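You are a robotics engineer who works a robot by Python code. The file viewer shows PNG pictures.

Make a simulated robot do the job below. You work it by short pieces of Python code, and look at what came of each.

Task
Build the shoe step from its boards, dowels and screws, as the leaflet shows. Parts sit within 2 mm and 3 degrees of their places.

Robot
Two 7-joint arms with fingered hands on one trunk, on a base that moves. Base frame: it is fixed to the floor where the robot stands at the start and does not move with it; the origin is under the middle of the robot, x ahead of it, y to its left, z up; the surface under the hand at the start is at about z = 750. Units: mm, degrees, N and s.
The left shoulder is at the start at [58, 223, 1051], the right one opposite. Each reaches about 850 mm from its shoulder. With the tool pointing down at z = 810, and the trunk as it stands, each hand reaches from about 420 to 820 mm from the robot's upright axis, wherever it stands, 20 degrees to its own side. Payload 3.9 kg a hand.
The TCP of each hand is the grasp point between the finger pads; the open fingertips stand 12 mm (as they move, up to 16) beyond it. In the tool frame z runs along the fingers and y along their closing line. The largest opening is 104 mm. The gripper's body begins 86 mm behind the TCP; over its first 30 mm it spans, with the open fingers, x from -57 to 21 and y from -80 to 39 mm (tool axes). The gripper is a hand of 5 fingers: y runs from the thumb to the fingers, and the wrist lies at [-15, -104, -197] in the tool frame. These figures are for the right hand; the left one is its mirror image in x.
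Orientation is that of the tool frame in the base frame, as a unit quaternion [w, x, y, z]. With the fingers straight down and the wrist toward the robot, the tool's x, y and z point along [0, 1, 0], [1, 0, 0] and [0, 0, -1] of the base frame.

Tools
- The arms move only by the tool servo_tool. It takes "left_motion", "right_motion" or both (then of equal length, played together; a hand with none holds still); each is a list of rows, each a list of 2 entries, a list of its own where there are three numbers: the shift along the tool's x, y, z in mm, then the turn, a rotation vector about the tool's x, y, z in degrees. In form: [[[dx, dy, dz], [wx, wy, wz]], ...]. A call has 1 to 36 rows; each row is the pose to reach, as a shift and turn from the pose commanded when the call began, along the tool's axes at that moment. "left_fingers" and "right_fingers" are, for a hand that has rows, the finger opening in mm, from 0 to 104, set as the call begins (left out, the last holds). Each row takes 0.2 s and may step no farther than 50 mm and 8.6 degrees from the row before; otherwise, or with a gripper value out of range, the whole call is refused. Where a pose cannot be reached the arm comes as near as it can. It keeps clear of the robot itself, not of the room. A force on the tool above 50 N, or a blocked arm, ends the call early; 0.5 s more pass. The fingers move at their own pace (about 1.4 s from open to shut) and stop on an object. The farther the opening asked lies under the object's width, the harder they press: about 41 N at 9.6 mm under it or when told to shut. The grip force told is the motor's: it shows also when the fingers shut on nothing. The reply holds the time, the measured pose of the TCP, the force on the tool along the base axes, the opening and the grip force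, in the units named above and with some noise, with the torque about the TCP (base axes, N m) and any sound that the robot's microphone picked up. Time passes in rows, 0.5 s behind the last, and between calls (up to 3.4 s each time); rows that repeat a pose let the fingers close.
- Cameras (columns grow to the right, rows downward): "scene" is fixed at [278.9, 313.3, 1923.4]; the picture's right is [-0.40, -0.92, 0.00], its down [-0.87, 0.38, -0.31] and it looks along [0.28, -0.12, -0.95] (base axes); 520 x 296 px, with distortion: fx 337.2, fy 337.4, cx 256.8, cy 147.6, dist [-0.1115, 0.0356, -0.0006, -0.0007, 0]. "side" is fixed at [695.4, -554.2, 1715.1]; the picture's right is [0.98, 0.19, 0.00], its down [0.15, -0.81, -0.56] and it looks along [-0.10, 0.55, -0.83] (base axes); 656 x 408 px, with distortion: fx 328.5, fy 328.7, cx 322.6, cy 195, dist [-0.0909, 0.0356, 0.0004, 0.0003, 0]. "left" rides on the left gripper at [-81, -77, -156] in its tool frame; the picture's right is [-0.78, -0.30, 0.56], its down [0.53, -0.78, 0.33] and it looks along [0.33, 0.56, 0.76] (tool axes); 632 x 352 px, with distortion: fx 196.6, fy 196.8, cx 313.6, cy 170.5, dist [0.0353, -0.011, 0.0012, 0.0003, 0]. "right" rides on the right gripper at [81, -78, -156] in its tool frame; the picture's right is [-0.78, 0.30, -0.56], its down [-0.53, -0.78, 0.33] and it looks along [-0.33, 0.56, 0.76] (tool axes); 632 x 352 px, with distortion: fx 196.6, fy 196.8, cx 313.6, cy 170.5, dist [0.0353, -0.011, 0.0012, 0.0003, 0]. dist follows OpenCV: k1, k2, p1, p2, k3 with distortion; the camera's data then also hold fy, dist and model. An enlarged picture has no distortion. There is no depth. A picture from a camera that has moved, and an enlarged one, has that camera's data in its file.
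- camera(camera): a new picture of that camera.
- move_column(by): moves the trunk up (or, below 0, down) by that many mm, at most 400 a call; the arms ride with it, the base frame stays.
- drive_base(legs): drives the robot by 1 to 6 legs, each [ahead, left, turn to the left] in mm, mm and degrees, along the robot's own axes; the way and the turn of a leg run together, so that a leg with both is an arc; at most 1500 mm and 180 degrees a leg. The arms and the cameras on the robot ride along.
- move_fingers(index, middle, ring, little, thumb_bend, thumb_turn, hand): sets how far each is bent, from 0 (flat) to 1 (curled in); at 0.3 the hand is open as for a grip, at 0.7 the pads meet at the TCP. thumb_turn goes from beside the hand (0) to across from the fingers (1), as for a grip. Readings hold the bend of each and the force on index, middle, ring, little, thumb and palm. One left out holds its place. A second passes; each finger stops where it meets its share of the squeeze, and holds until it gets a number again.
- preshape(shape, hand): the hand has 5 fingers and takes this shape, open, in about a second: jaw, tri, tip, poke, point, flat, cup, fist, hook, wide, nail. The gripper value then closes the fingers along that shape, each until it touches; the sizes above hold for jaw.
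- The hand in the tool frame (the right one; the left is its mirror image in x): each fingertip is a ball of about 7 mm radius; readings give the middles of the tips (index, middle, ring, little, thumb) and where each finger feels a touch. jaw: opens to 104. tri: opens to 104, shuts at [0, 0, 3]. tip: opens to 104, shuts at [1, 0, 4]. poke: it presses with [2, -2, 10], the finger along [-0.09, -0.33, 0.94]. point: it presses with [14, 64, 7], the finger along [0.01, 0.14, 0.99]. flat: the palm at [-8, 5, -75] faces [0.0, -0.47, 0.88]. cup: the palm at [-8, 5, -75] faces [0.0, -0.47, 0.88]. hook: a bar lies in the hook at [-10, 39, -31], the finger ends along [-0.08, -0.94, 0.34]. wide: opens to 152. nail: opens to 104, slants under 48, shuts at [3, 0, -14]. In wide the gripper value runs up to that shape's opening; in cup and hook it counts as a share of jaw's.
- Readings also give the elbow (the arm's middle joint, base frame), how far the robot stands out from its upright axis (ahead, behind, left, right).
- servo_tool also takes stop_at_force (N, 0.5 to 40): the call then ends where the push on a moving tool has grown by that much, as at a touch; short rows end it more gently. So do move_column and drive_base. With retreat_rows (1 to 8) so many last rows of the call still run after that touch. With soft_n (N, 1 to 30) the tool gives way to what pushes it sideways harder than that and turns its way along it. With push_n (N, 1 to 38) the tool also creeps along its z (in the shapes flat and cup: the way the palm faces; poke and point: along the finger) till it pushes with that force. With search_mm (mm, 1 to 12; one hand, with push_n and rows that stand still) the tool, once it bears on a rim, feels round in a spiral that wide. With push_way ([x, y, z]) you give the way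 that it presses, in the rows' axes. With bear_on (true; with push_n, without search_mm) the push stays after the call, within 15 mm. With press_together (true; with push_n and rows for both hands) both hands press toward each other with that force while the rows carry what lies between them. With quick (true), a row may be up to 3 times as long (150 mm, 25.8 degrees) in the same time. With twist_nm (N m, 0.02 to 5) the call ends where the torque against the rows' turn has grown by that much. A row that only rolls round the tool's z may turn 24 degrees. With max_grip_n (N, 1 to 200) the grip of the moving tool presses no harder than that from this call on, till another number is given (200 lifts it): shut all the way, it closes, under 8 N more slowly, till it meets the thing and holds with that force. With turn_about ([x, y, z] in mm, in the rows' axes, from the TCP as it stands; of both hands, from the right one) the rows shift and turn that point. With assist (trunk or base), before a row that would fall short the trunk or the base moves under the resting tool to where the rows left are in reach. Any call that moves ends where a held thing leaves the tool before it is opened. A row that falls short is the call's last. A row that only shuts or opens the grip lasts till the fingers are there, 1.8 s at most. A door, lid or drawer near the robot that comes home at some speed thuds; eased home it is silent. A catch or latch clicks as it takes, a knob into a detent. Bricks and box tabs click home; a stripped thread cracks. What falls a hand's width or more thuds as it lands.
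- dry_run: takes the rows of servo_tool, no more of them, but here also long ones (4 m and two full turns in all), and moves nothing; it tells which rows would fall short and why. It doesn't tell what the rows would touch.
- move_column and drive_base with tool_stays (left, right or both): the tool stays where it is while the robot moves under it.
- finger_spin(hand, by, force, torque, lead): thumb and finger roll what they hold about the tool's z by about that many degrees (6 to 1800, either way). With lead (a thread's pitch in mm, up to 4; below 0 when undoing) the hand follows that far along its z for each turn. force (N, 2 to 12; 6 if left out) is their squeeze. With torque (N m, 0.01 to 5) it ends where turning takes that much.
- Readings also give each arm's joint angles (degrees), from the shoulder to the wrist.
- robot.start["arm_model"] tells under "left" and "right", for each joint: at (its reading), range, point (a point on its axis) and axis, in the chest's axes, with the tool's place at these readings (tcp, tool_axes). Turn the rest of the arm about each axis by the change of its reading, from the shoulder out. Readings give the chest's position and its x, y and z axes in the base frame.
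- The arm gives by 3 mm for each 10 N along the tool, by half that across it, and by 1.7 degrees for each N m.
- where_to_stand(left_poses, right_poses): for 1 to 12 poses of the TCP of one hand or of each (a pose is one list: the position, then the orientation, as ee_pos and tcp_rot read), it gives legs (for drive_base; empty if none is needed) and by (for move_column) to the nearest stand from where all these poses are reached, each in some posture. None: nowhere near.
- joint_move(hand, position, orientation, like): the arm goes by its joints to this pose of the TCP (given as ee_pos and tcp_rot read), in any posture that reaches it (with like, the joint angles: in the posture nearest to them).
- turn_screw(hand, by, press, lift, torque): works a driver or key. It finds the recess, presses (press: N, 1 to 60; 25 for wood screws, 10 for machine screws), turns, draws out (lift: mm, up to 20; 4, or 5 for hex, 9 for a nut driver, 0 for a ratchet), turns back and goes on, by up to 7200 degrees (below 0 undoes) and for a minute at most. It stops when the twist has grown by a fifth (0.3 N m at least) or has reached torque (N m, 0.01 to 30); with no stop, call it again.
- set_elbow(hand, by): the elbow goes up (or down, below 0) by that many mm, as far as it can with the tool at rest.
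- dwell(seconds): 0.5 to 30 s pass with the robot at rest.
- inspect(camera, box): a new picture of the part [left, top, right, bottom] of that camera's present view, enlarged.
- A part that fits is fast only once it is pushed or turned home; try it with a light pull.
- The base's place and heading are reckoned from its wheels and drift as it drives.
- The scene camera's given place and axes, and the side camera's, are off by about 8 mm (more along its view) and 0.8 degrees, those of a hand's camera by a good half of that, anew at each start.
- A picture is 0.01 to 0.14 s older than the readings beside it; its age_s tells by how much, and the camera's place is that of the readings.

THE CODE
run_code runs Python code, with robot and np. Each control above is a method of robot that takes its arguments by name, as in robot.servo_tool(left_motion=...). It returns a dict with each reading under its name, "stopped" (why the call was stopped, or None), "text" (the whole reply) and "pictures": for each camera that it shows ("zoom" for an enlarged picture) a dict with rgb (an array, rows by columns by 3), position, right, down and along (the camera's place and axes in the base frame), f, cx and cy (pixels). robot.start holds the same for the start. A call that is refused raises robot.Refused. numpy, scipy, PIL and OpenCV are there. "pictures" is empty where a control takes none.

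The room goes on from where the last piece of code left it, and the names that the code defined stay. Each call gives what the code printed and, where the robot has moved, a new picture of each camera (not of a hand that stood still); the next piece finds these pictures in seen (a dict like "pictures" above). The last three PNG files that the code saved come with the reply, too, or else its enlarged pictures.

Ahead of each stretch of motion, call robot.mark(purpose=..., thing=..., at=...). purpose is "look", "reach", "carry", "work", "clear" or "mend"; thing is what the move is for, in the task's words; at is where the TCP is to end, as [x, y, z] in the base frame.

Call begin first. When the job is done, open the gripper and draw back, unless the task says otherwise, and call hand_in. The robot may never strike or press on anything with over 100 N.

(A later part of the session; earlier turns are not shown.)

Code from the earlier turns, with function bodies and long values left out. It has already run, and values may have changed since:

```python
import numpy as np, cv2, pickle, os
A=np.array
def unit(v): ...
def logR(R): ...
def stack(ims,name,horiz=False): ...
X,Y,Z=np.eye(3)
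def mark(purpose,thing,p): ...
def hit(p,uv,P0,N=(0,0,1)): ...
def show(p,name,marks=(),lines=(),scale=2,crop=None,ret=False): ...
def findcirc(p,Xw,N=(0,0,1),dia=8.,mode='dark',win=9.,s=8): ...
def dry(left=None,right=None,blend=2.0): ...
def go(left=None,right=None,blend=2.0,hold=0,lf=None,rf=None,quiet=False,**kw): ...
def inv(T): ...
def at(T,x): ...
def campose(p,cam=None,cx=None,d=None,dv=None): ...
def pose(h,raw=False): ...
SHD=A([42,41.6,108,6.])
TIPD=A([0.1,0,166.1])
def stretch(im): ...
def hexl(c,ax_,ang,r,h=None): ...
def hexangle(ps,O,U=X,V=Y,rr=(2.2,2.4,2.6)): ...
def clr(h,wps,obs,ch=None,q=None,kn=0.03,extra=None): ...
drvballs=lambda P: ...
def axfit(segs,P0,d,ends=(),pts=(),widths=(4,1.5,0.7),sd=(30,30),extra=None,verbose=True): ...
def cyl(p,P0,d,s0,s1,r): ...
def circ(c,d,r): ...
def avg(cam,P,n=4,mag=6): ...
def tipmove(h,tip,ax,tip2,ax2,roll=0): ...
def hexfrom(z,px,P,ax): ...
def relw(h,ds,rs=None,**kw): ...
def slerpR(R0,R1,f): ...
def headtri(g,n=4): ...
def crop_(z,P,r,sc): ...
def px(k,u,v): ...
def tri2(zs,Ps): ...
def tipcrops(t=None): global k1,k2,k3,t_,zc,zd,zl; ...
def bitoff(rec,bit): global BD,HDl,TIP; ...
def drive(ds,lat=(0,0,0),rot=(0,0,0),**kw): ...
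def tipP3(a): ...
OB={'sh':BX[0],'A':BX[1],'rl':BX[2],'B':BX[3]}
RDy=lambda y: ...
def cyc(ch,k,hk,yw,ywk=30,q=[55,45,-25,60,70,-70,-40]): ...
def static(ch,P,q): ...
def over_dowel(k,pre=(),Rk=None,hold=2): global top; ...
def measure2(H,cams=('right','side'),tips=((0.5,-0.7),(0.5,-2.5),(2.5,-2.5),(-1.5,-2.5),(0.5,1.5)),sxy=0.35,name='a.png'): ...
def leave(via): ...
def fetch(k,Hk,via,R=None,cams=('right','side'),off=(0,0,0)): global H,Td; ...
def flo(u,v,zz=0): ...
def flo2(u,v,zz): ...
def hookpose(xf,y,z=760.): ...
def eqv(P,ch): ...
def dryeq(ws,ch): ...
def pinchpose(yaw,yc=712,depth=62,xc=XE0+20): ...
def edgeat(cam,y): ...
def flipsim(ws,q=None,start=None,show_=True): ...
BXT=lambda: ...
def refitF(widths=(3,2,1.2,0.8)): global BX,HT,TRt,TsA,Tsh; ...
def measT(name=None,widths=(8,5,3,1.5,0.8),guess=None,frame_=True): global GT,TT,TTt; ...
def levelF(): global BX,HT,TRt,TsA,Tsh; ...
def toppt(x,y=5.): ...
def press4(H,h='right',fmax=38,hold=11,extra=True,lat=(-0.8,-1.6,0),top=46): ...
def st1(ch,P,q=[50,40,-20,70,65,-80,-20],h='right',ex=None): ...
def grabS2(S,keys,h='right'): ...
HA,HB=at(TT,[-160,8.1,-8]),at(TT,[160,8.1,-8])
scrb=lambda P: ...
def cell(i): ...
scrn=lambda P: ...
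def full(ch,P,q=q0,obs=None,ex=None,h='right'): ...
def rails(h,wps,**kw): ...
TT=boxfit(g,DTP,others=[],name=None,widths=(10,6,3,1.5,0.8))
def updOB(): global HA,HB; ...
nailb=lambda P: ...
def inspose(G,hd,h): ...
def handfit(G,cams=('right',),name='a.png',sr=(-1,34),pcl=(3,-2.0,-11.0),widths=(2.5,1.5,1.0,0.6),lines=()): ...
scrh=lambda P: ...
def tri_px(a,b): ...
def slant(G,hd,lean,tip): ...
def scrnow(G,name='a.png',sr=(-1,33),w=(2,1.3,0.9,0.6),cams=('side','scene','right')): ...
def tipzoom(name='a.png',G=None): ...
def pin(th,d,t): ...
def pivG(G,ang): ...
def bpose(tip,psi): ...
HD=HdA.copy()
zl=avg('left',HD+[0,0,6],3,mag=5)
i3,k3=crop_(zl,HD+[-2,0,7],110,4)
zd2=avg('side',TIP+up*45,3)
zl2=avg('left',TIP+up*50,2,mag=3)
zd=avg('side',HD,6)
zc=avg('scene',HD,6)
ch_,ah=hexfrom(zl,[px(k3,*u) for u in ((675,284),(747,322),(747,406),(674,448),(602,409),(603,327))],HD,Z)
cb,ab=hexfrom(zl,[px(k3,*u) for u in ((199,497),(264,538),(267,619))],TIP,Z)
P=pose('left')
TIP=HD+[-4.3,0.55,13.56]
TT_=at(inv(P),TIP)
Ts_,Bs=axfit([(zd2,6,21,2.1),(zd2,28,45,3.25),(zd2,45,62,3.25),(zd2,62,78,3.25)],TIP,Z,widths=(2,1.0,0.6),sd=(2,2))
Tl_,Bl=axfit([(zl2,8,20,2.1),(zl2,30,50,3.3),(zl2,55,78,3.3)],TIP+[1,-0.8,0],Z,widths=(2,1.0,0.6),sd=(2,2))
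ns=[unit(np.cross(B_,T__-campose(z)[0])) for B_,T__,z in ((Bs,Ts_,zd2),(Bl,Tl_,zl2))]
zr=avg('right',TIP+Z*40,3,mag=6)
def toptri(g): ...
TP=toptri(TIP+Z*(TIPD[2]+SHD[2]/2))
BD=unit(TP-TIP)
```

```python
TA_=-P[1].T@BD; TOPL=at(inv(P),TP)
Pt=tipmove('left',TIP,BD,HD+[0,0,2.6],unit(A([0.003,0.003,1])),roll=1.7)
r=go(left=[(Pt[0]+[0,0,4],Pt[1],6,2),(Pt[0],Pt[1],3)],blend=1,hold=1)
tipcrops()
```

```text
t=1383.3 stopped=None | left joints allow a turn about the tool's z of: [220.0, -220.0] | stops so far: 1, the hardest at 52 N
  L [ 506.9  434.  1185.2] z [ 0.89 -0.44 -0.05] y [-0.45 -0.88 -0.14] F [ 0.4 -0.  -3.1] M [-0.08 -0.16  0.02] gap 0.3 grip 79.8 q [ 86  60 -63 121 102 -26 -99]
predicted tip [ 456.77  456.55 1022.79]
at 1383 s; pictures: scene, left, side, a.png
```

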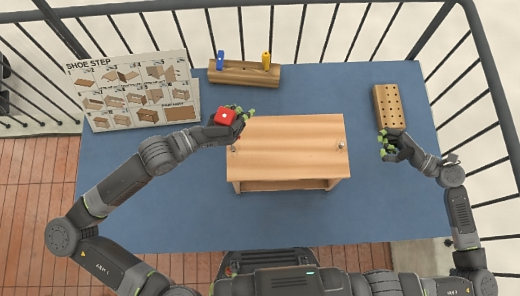

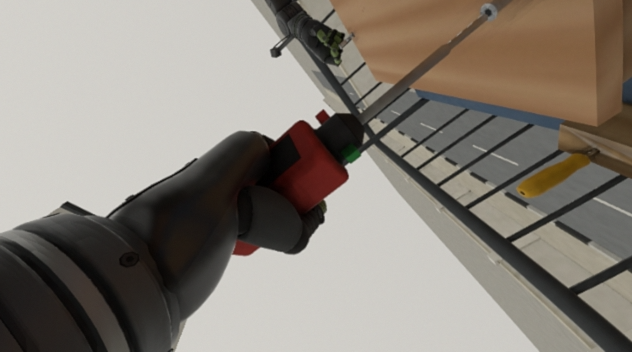

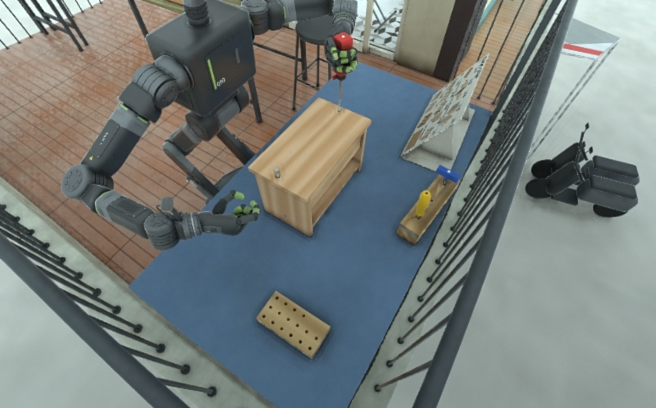

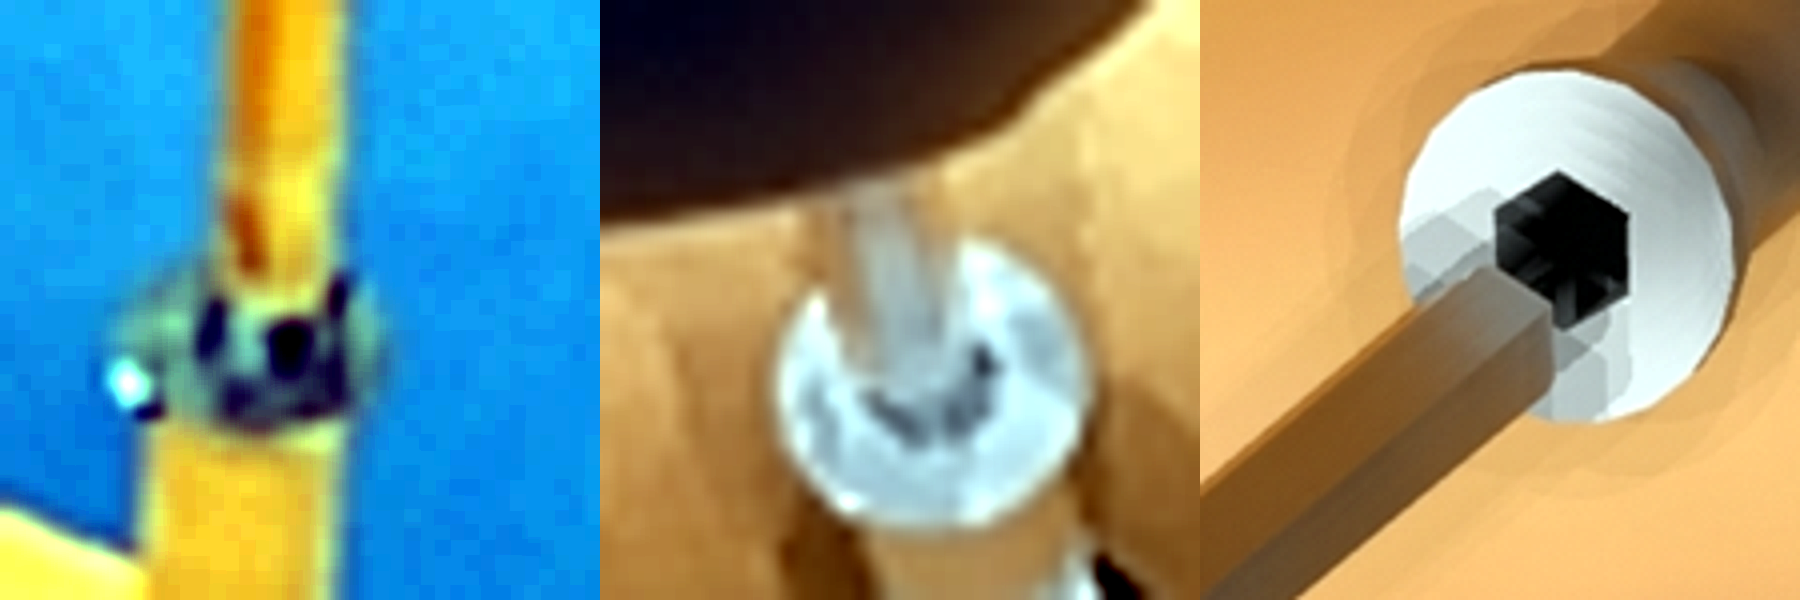

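```python
bitoff(((358,170),(429,214),(429,293),(364,331),(296,289),(295,208)),((287,264),(351,305),(353,385)))
stack([show(z,None,crop=(TIP,30),scale=9,lines=hexl(TIP,-BD,45,2.25,18)+[circ(HD,Z,5)]) for z in (zd,zc)],'a.png',True)
```

```text
r 2.28 angle 44.8 res 0.06
   r 2.22 angle 44.6 res 0.03
  axis [ 455.72  455.76 1022.8 ] [ 0.01 -0.01  1.  ] res [-0.03 -0.09  0.11  0.01 -0.55  0.56] r [2.05 2.15 3.25 3.25 1.85 3.25]
  camera off [-1.78 -0.65  0.  ] miss 0.02 tip - head [ 0.92 -0.39  2.01] hex 44.6 vs 44.8 [ 0.01 -0.01  1.  ]
at 1383 s; pictures: a.png
```

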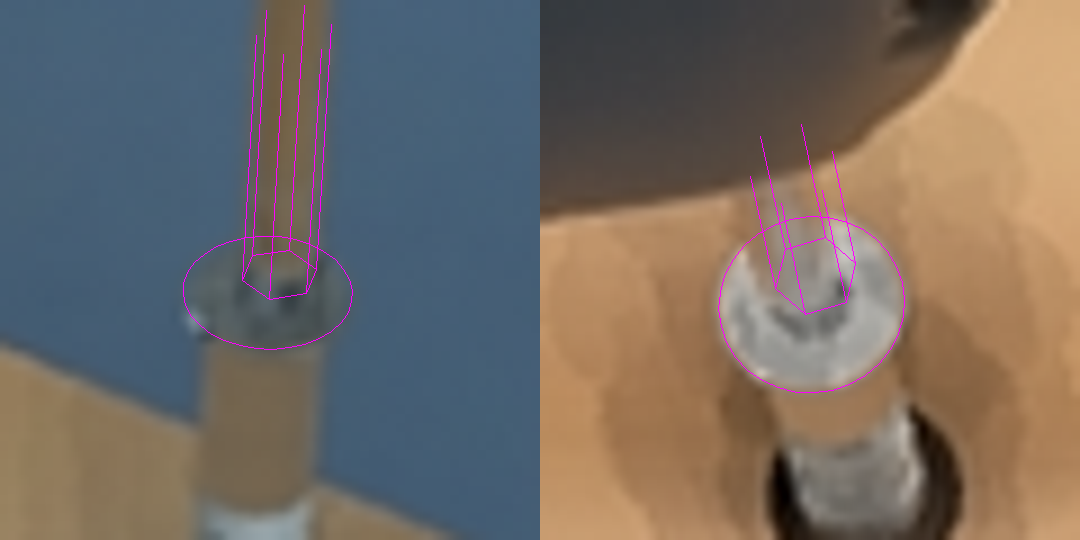

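```python
mark('work','screw (A end)',pose('left')[0]-[0,0,36])
P=pose('left'); TIP=HD+[0.7,0.1,2.35]; TT_=at(inv(P),TIP); p0=P[0]
r=relw('left',[(-0.7,-0.1,-z_) for z_ in (0.3,0.9,1.8,2.8,4,5.3,6.6,7.8)],stop_at_force=4)
print((pose('left')[0]-p0).round(2)); tipcrops(); TP=toptri(at(pose('left'),TOPL)); print('tip height by top mark',TP[2]-219.7-HD[2])
```

```text
t=1385.5 stopped=stopped in row 8 (left hand): the force on the tool changed by as much as was asked; the commanded pose now lies on the row's line, as far along as the tool got | left joints allow a turn about the tool's z of: [220.0, -220.0] | stops so far: 1, the hardest at 52 N | stopped in row 8 (left hand): the force on the tool changed by as much as was asked; the commanded pose now lies on the row's line, as far along as the tool got
  L [ 506.6  432.5 1179.4] z [ 0.9  -0.44 -0.06] y [-0.45 -0.88 -0.14] F [ 0.1 -0.7 -1.3] M [-0.05 -0.09  0.03] gap 0.3 grip 80.8 q [ 85  60 -63 122 102 -26 -99]
[-0.32 -1.52 -5.8 ]
predicted tip [ 454.36  455.08 1018.13]
[(np.float64(8.32), 0.17), (np.float64(8.5), 0.19)]
  tri [ 455.34  456.59 1238.48] miss [0.06, 0.06]
tip height by top mark -2.488206025659906
at 1386 s; pictures: scene, left, side, a.png
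```

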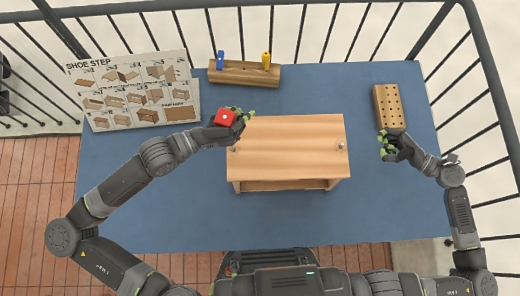

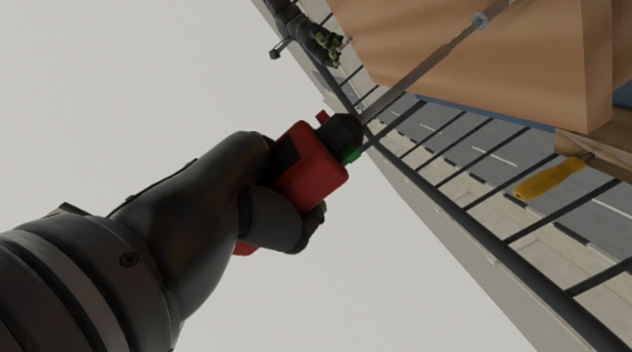

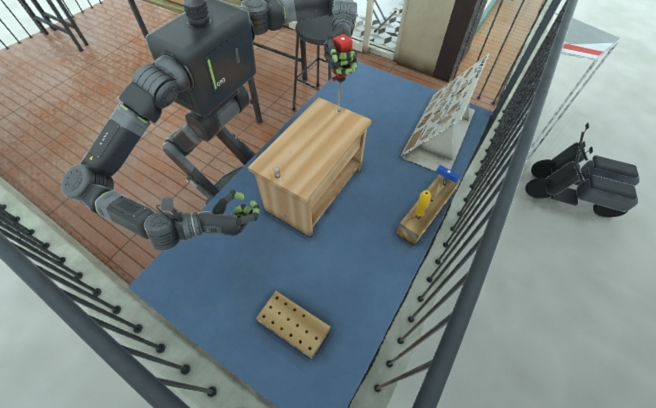

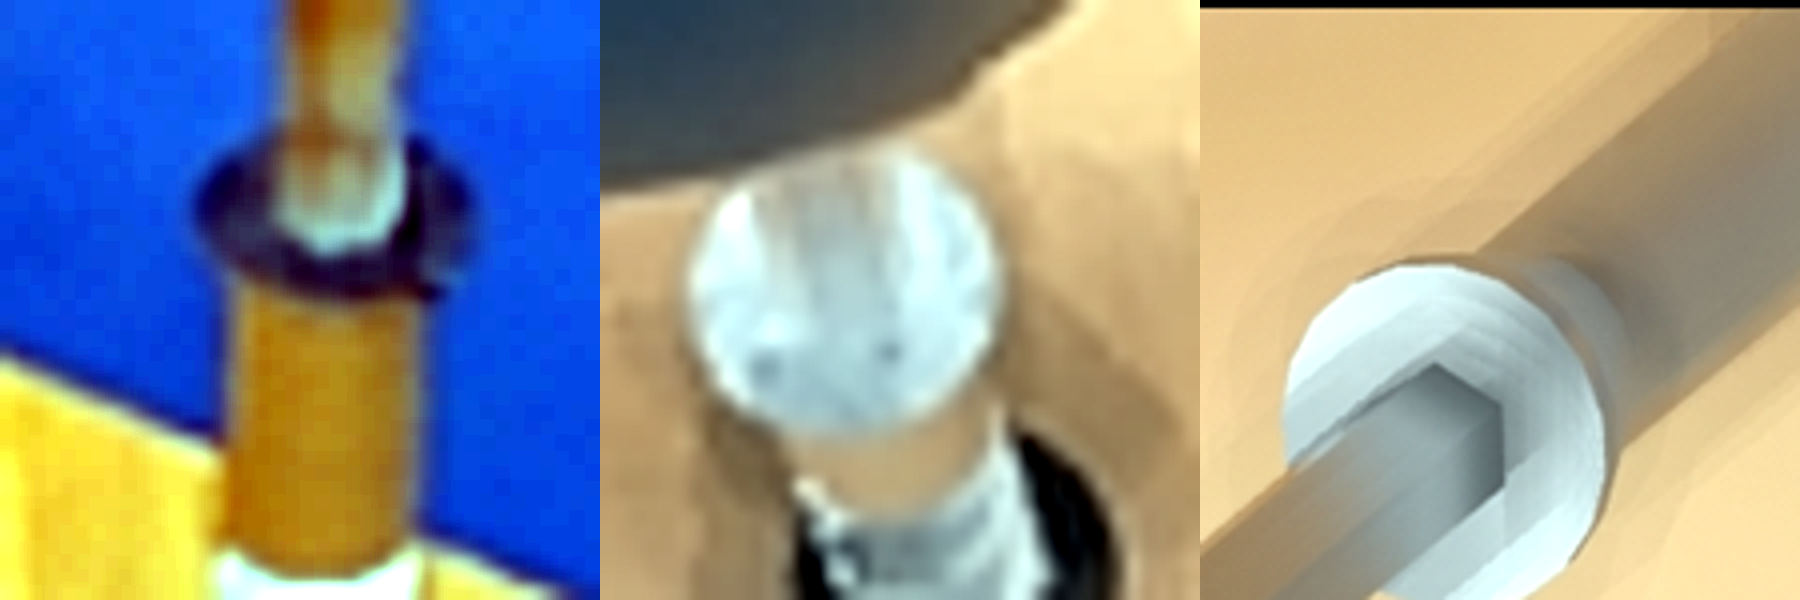

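```python
AXS=-Z; P=pose('left'); p00=P[0].copy(); TT0=TT
r=drive([2,4,6,8,10]+[10+1.45*i for i in range(1,14)]+[28.85],lat=(-0.5,-0.7,0))
e=measT(frame_=False,guess=TT); print('piece moved',(TT[0]-TT0[0]).round(2),logR(TT[1]@TT0[1].T).round(2)); updOB()
def sview2(H_,name='a.png'):
    t=at(pose('left'),TT_); zs=[avg('side',H_+[0,0,15],2),avg('scene',H_,2),avg('left',t,1,mag=4)]
    stack([show(zs[0],None,crop=(H_+[0,0,15],55),scale=5,lines=[circ(H_,Z,5.4)]),show(zs[1],None,crop=(H_,34),scale=8,lines=[circ(H_,Z,5.4)]),show(zs[2],None,crop=(t,110),scale=2.5)],name,True)
sview2(HA); TP=toptri(at(pose('left'),TOPL)); print('top mark - hole',(TP-HA).round(2),'head over face about',TP[2]-219.7+2.5-HA[2])
```

```text
None []
  t 1389.8 pos 21.6 push 16.1 twist 0.91 bit up [0.02 0.01 1.  ] F [ 1.  -1.2 13.1] R [ 0.2  0.3 -0.8] [ 0.01 -0.02  0.01] [51.6, 19.8, 11.0, 6.9, 71.5, 14.0]
asm [458.89 295.45 982.08] sd [0.01 0.01 0.02 0.01 0.01 0.  ] [('scene', 344, 327), ('side', 409, 372)]
  top [-0.08  0.24  0.18] [0.02 0.05 0.  ] {'Ab': [-0.1, 0.2, 0.2], 'Af': [-0.1, 0.2, 0.3], 'Bb': [-0.1, 0.2, 0.1], 'Bf': [-0.1, 0.2, 0.2]} grip [260.9  14.7 -29. ]
piece moved [-0.03  0.1  -0.13] [-0.    0.04 -0.01]
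holes [454.2 455.6 990.1] [447.4 135.7 990. ]
[(np.float64(8.27), 0.17), (np.float64(8.18), 0.15)]
  tri [ 455.37  459.31 1211.53] miss [0.07, 0.07]
top mark - hole [  1.13   3.73 221.4 ] head over face about 4.200452488316728
at 1392 s; pictures: scene, left, side, a.png
```

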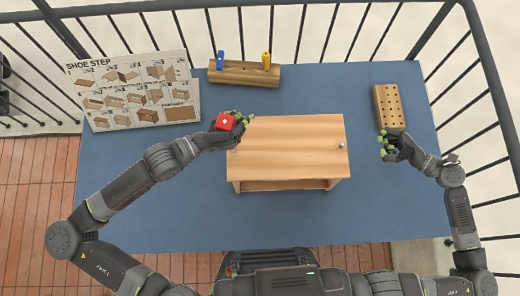

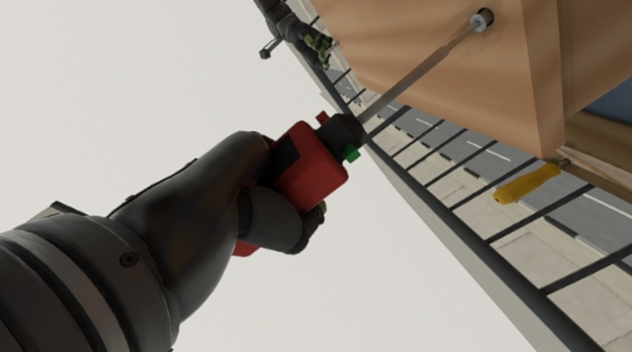

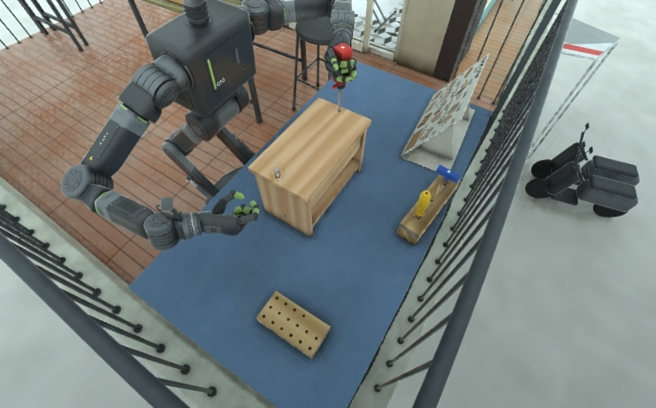

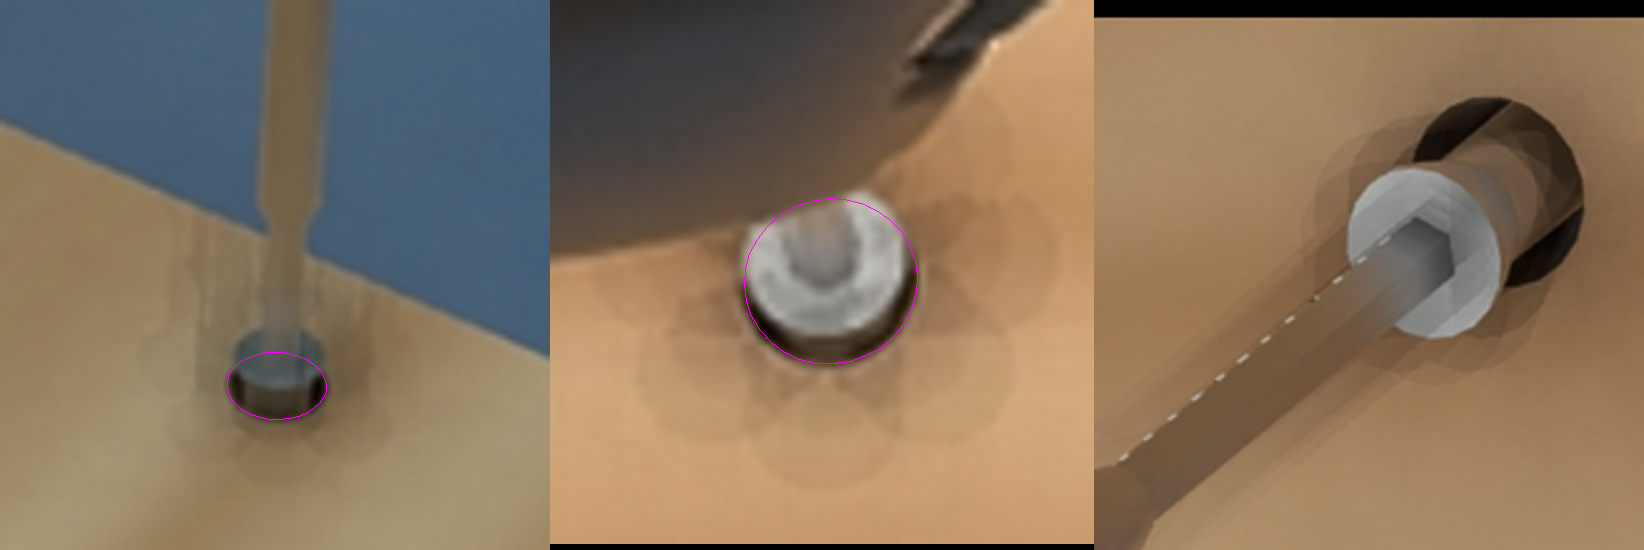

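```python
r=drive([2,4,6,7.5,9,10.5,11.5,12,12,12,12,12,12],lat=(0,-0.4,0)); print(r.get('heard'))
e=measT(frame_=False,guess=TT); print('piece moved',(TT[0]-TT0[0]).round(2),logR(TT[1]@TT0[1].T).round(2)); updOB()
sview2(HA); TP=toptri(at(pose('left'),TOPL)); print('top mark - hole',(TP-HA).round(2),'head over face about',TP[2]-219.7+2.5-HA[2])
```

```text
None ['heard: click']
  t 1394.9 pos 31.8 push 17.0 twist 1.59 bit up [-0.  0.  1.] F [-3.7 -4.6 14. ] R [-0.3 -0.   0. ] [ 0.03 -0.02 -0.03] [66.5, 23.1, 12.6, 4.5, 70.9, 14.4]
click
asm [458.96 295.36 982.17] sd [0.01 0.01 0.02 0.01 0.01 0.  ] [('scene', 350, 329), ('side', 404, 369)]
  top [-0.01  0.15  0.27] [-0.    0.07  0.  ] {'Ab': [-0.0, 0.1, 0.2], 'Af': [-0.0, 0.1, 0.3], 'Bb': [-0.0, 0.1, 0.2], 'Bf': [-0.0, 0.1, 0.3]} grip [261.5  16.9 -28. ]
piece moved [ 0.05  0.01 -0.04] [-0.02  0.06 -0.01]
holes [454.3 455.5 990.2] [447.4 135.6 990.2]
[(np.float64(8.32), 0.17), (np.float64(8.32), 0.17)]
  tri [ 454.02  460.04 1207.13] miss [0.03, 0.03]
top mark - hole [ -0.29   4.54 216.96] head over face about -0.23761859736885071
at 1395 s; pictures: scene, left, side, a.png
```

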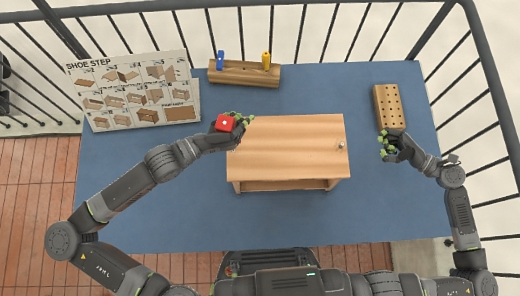

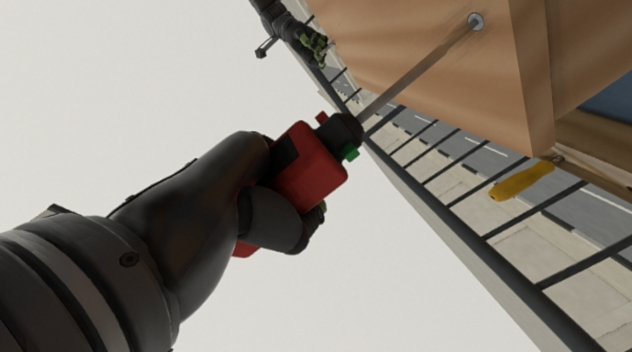

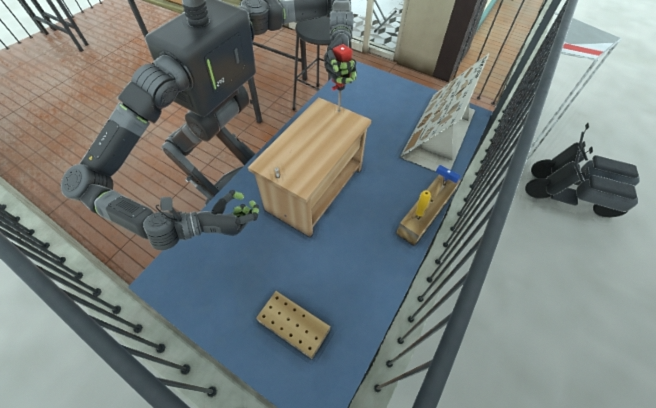

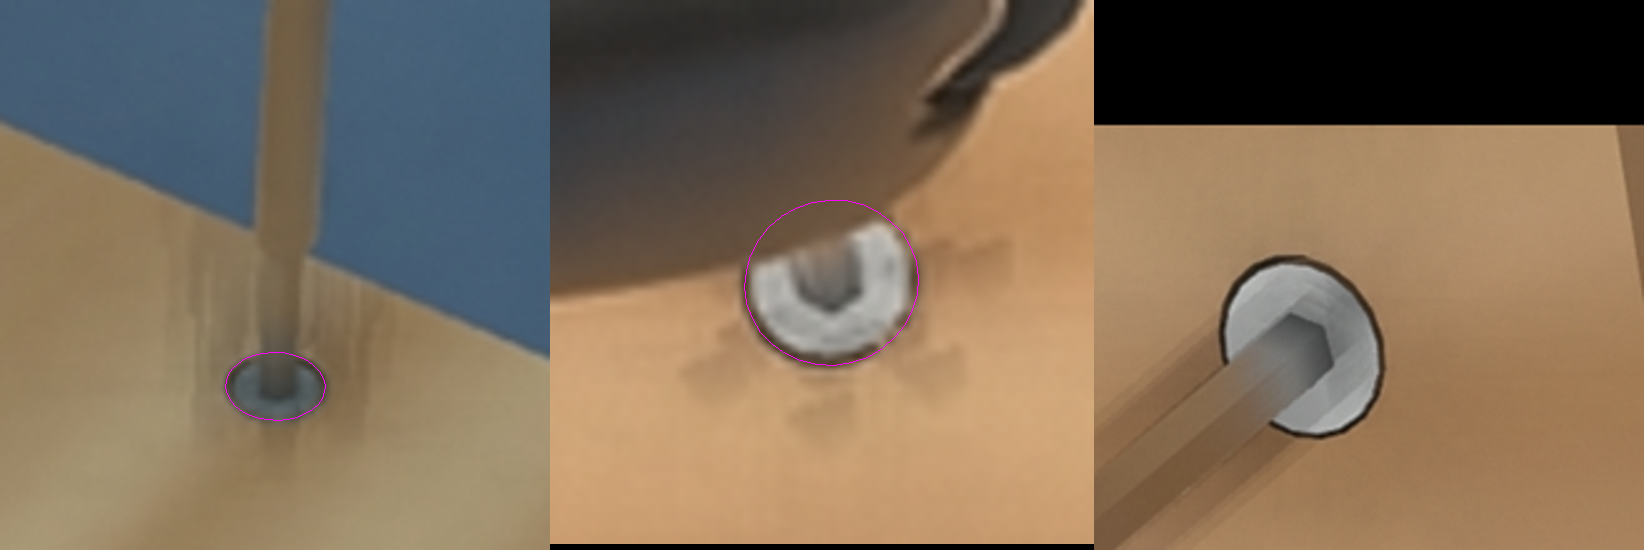

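```python
mark('clear','screw (A end)',pose('left')[0]+[0,0,55])
r=drive([-4,-8,-11,-14,-18,-26,-40,-56,-66],rot=(0,0,4.5)); print(r.get('heard'))
P=pose('left'); TP=toptri(at(P,TOPL))
HdB,zsB=headtri(HB+[0,0,31]); print(HdB-HB); aB=hexangle([zsB[0]],HdB); aB[2].save('c.png')
t_=at(P,TT_); zl=avg('left',t_,3,mag=5); zd=avg('side',t_,6); zc=avg('scene',t_,6); i3,k3=crop_(zl,t_,75,4); i1,k1=crop_(zd,t_,20,15); i2,k2=crop_(zc,t_,20,15); stack([stretch(i1),stretch(i2),stretch(i3)],'a.png',True)
```

```text
None []
  t 1397.1 pos -25.4 push -0.0 twist 0.02 bit up [0. 0. 1.] F [-0.6  0.3 -3. ] R [-0.3  0.2  0. ] [0.03 0.01 0.01] [47.5, 21.8, 12.3, 6.7, 71.1, 22.3]
None
[(np.float64(8.31), 0.16), (np.float64(8.4), 0.19)]
  tri [ 454.71  457.38 1263.  ] miss [0.14, 0.14]
  head [ 446.73  136.87 1021.06] [(np.float64(10.03), 0.04), (np.float64(9.94), 0.09)] miss [0.01, 0.01]
[-0.7   1.3  30.88]
  hex r 2.2 angle 4 centre [ 446.73  136.87 1021.06] score 5.8
at 1397 s; pictures: scene, left, side, c.png, a.png
```

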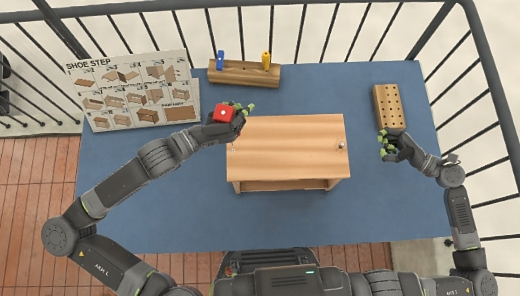

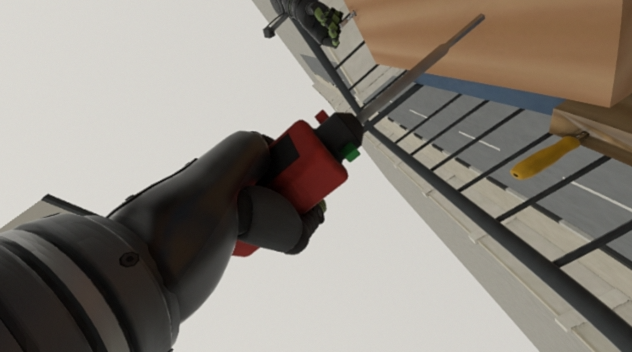

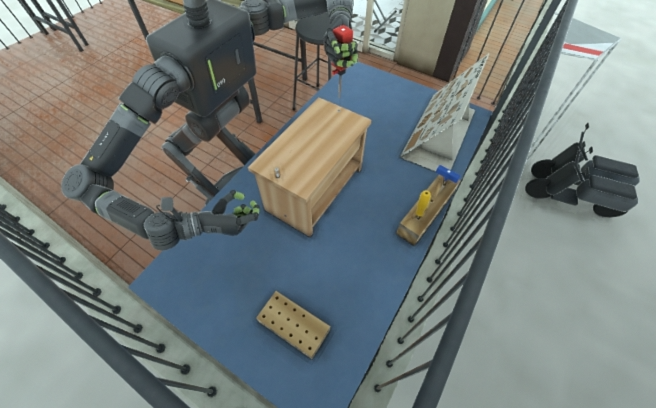

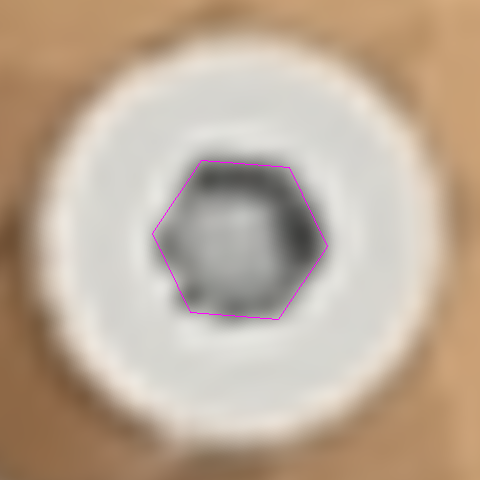

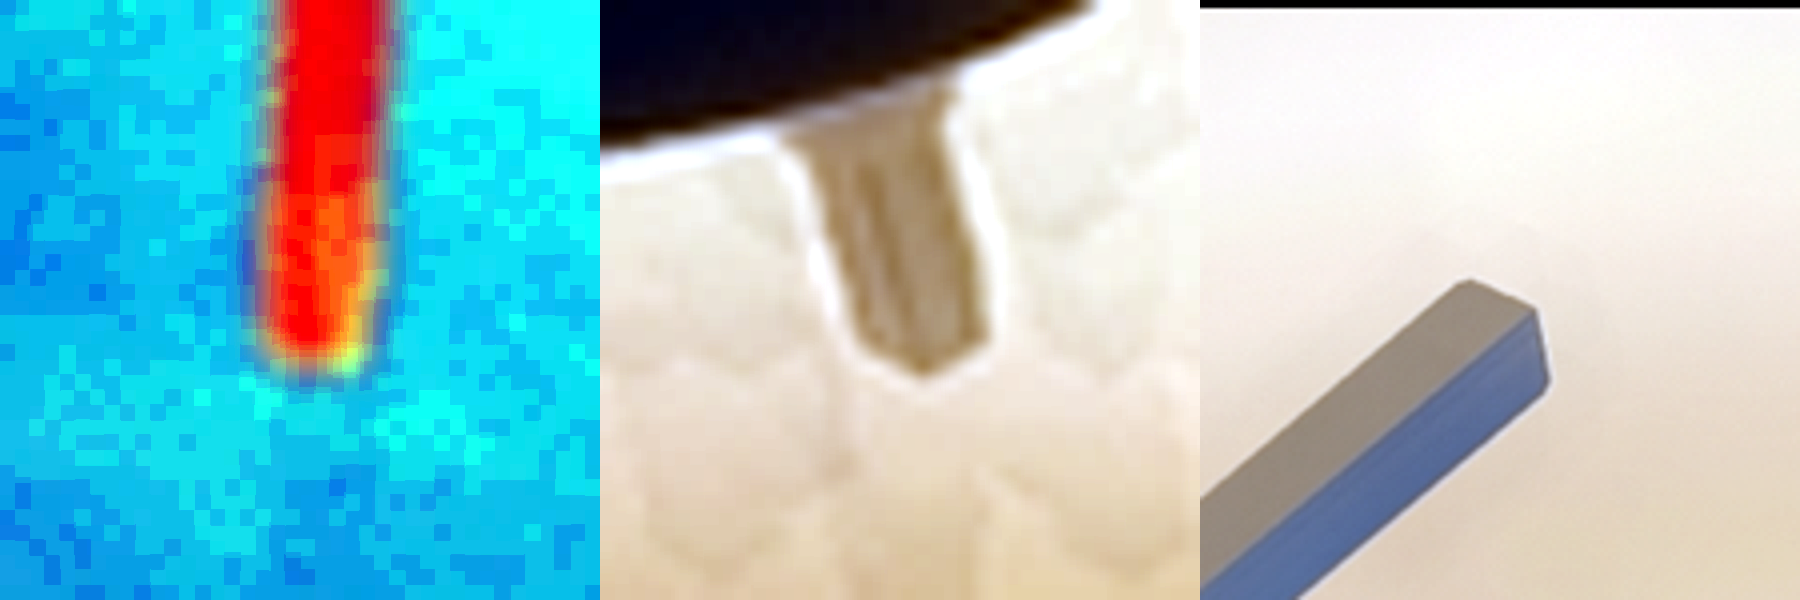

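```python
cl,ab=hexfrom(zl,[px(k3,*u) for u in ((268,278),(336,308),(351,386))],t_,Z)
cc,ac=hexfrom(zc,[px(k2,*u) for u in ((253,343),(322,378),(392,340))],t_,Z)
cs,as_=hexfrom(zd,[px(k1,*u) for u in ((256,340),(290,372),(352,370))],t_,Z)
TIP=tri2([zd,zc],[cs,cc]); BD=unit(TP-TIP); print(np.linalg.norm(TP-TIP),(BD*1000).round(1))
TT_=at(inv(P),TIP); TA_=-P[1].T@BD; TOPL=at(inv(P),TP); print(TT_,TA_)
psi0=np.degrees(np.arctan2(*(P[1]@unit(Z-TA_*TA_[2]))[[1,0]])); roll=(4.5-ab+30)%60-30; print('yaw',psi0,'roll',roll)
psi=psi0+roll
for ps_ in (psi,psi-60):
    Ph=bpose(HdB+[0,0,11],ps_); wl=[(P[0]+[5,-60,5],slerpR(P[1],Ph[1],0.2)),(Ph[0]+[3,45,12],slerpR(P[1],Ph[1],0.9)),(Ph[0],Ph[1],14,4)]
    print(ps_); clr('left',wl,{'top':OB['top']},extra=drvballs)
```

```text
r 2.21 angle 59.3 res 0.01
   r 2.52 angle 58.1 res 0.02
   r 2.11 angle 35.7 res 0.03
  tri [ 454.46  454.62 1042.92] miss [0.24, 0.24]
220.1003257659133 [  1.1  12.6 999.9]
[-162.62   25.94  -46.94] [-0.99  0.15  0.06]
yaw -21.737865620549755 roll 5.175338712051712
-16.562526908498043
  err 0.0 marg 21 {'top': 42} rail 475 end [ 92   0 -71 100  28 -53 -36]
-76.56252690849804
  err 0.0 marg 14 {'top': 40} rail 438 end [  82   -9  -47   64  118  -66 -145]
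at 1397 s; pictures: none, as the robot has not moved
```

```python
Ph=bpose(HdB+[0,0,11],psi); wl=[(P[0]+[3,-60,5],slerpR(P[1],Ph[1],0.2)),(Ph[0]+[2,45,12],slerpR(P[1],Ph[1],0.9)),(Ph[0],Ph[1],14,4)]
r=dry(left=wl)
if 'every row' in r['text']:
    mark('reach','screw (B end) with the driver',Ph[0]); r=go(left=wl,hold=1)
    HD=HdB.copy(); P=pose('left'); t_=at(P,TT_); TP=toptri(at(P,TOPL)); print(t_-HD,TP-HD)
    g=(t_+HD)/2; zd=avg('side',g,5); zc=avg('scene',g,5); zl=avg('left',g,3,mag=5); zr=avg('right',g,3,mag=6)
    i1,k1=crop_(zd,g,25,12); i2,k2=crop_(zc,g,25,12); i3,k3=crop_(zl,g,100,3); i4,k4=crop_(zr,g,60,5); stack([stretch(i1),stretch(i2),stretch(i3)],'a.png',True); i4.save('b.png')
```

```text
rows 12 every row is in reach
left fingertips at the last pose, as now bent (base frame): [[501.0, -82.0, 1185.0], [495.0, -44.0, 1207.0], [497.0, -50.0, 1221.0], [469.0, -108.0, 1230.0], [508.0, -69.0, 1188.0]]
t=1399.9 stopped=None | left joints allow a turn about the tool's z of: [90.0, -60.0] | stops so far: 1, the hardest at 52 N
  L [ 501.1  121.  1194.2] z [ 0.96 -0.28 -0.06] y [-0.29 -0.94 -0.15] F [ 0.9 -0.6 -3. ] M [-0.03 -0.17  0.  ] gap 0.3 grip 87.7 q [ 92   0 -71 100  28 -53 -36]
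[(np.float64(8.3), 0.17), (np.float64(8.37), 0.15)]
  tri [ 447.83  135.25 1252.08] miss [0.06, 0.06]
[ 0.48 -1.02 11.29] [  1.09  -1.62 231.02]
at 1400 s; pictures: scene, left, side, a.png, b.png
```

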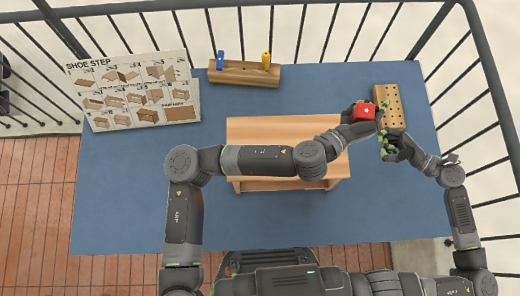

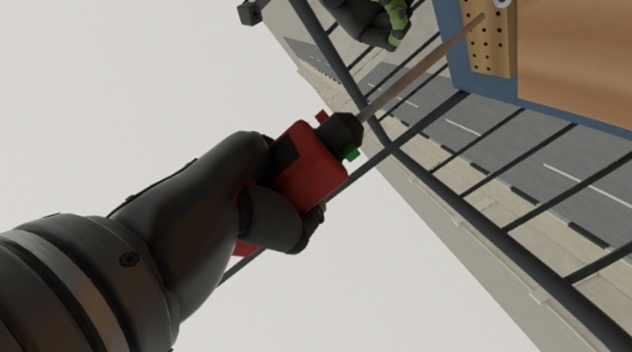

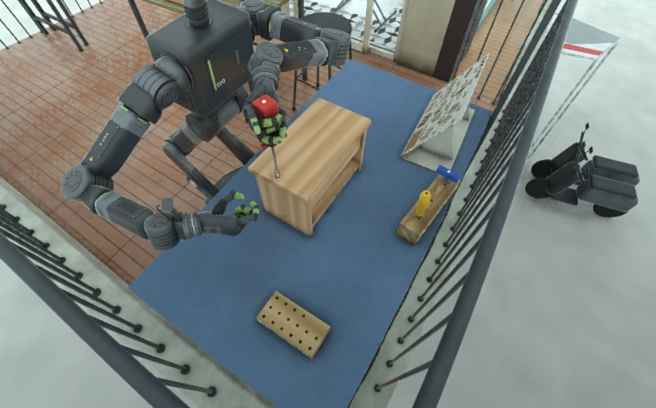

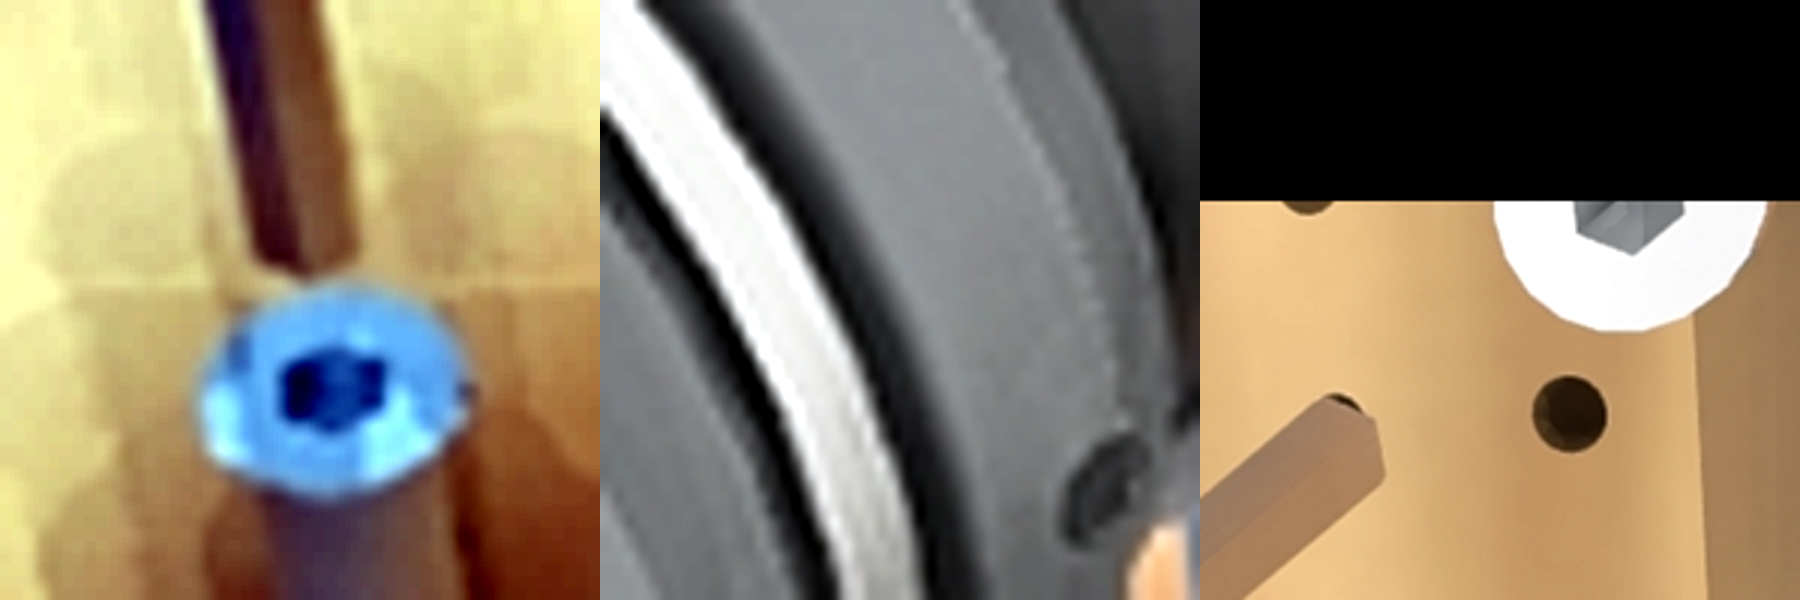

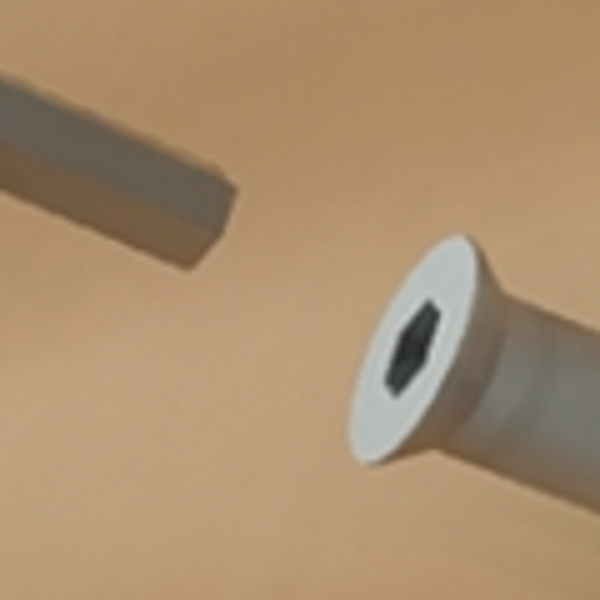

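```python
def relray(z,k,head,bit,t):
    if len(head)==1: ch_=hit(z,px(k,*head[0]),HD,campose(z)[1][:,2])
    else:
        c_,a_=hexfrom(z,[px(k,*u) for u in head],HD,Z); o=campose(z)[0]; d=unit(c_-o); ch_=o+d*((HD-o)@d)
    off=HD-ch_; cb,ab=hexfrom(z,[px(k,*u) for u in bit],t-off,Z); o=campose(z)[0]; return o+off,unit(cb-o),off
def rays(rs_):
    Mx=sum(np.eye(3)-np.outer(d,d) for o,d,_ in rs_); H_=np.linalg.solve(Mx,sum((np.eye(3)-np.outer(d,d))@o for o,d,_ in rs_))
    print('  tip - head',(H_-HD).round(2),'miss',[round(float(np.linalg.norm(np.cross(H_-o,d))),2) for o,d,_ in rs_],'cam off',[x[2].round(1).tolist() for x in rs_]); return H_
TIP=rays([relray(zd,k1,[(334,390)],((255,262),(308,278),(360,255)),t_),relray(zr,k4,[(414,349)],((238,190),(224,236),(189,270)),t_),relray(zl,k3,((376,233),(433,255),(485,214)),((123,396),(174,421),(186,480)),t_)])
BD=unit(TP-TIP); print(np.linalg.norm(TP-TIP),(BD*1000).round(1))
```

```text
r 2.20 angle 6.8 res 0.08
   r 2.22 angle 59.9 res 0.22
   r 2.38 angle 3.1 res 0.03
   r 2.24 angle 2.9 res 0.03
  tip - head [ 1.2  -0.93 10.78] miss [0.15, 0.12, 0.07] cam off [[0.0, -0.0, -0.0], [-0.5, 0.2, -0.3], [-0.2, 0.6, -0.7]]
220.24010354729253 [  -0.5   -3.1 1000. ]
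at 1400 s; pictures: none, as the robot has not moved
```

```python
TT_=at(inv(P),TIP); TA_=-P[1].T@BD; TOPL=at(inv(P),TP)
Pt=tipmove('left',TIP,BD,HD+[0,0,2.2],unit(A([-0.002,0.002,1])),roll=0.2)
r=go(left=[(Pt[0]+[0,0,3.5],Pt[1],5,2),(Pt[0],Pt[1],3)],blend=1,hold=1)
def crops3():
    global zd,zl,zr,k1,k3,k4,t_
    t_=at(pose('left'),TT_); g=HD+[0,0,1]; zd=avg('side',g,5); zl=avg('left',g,3,mag=5); zr=avg('right',g,3,mag=6)
    i1,k1=crop_(zd,g,20,15); i3,k3=crop_(zl,g,75,4); i4,k4=crop_(zr,g,43,7); stack([stretch(i1),stretch(i4).resize((602,602)).crop((0,0,600,600)),stretch(i3)],'a.png',True); print(t_-HD)
crops3()
```

```text
t=1401.0 stopped=None | left joints allow a turn about the tool's z of: [90.0, -60.0] | stops so far: 1, the hardest at 52 N
  L [ 501.4  123.5 1184.4] z [ 0.96 -0.28 -0.06] y [-0.29 -0.95 -0.14] F [ 0.3 -1.2 -3.7] M [-0.05 -0.17  0.02] gap 0.3 grip 87.7 q [ 91   1 -71 101  26 -53 -36]
[0.72 0.1  1.06]
at 1401 s; pictures: scene, left, side, a.png
```

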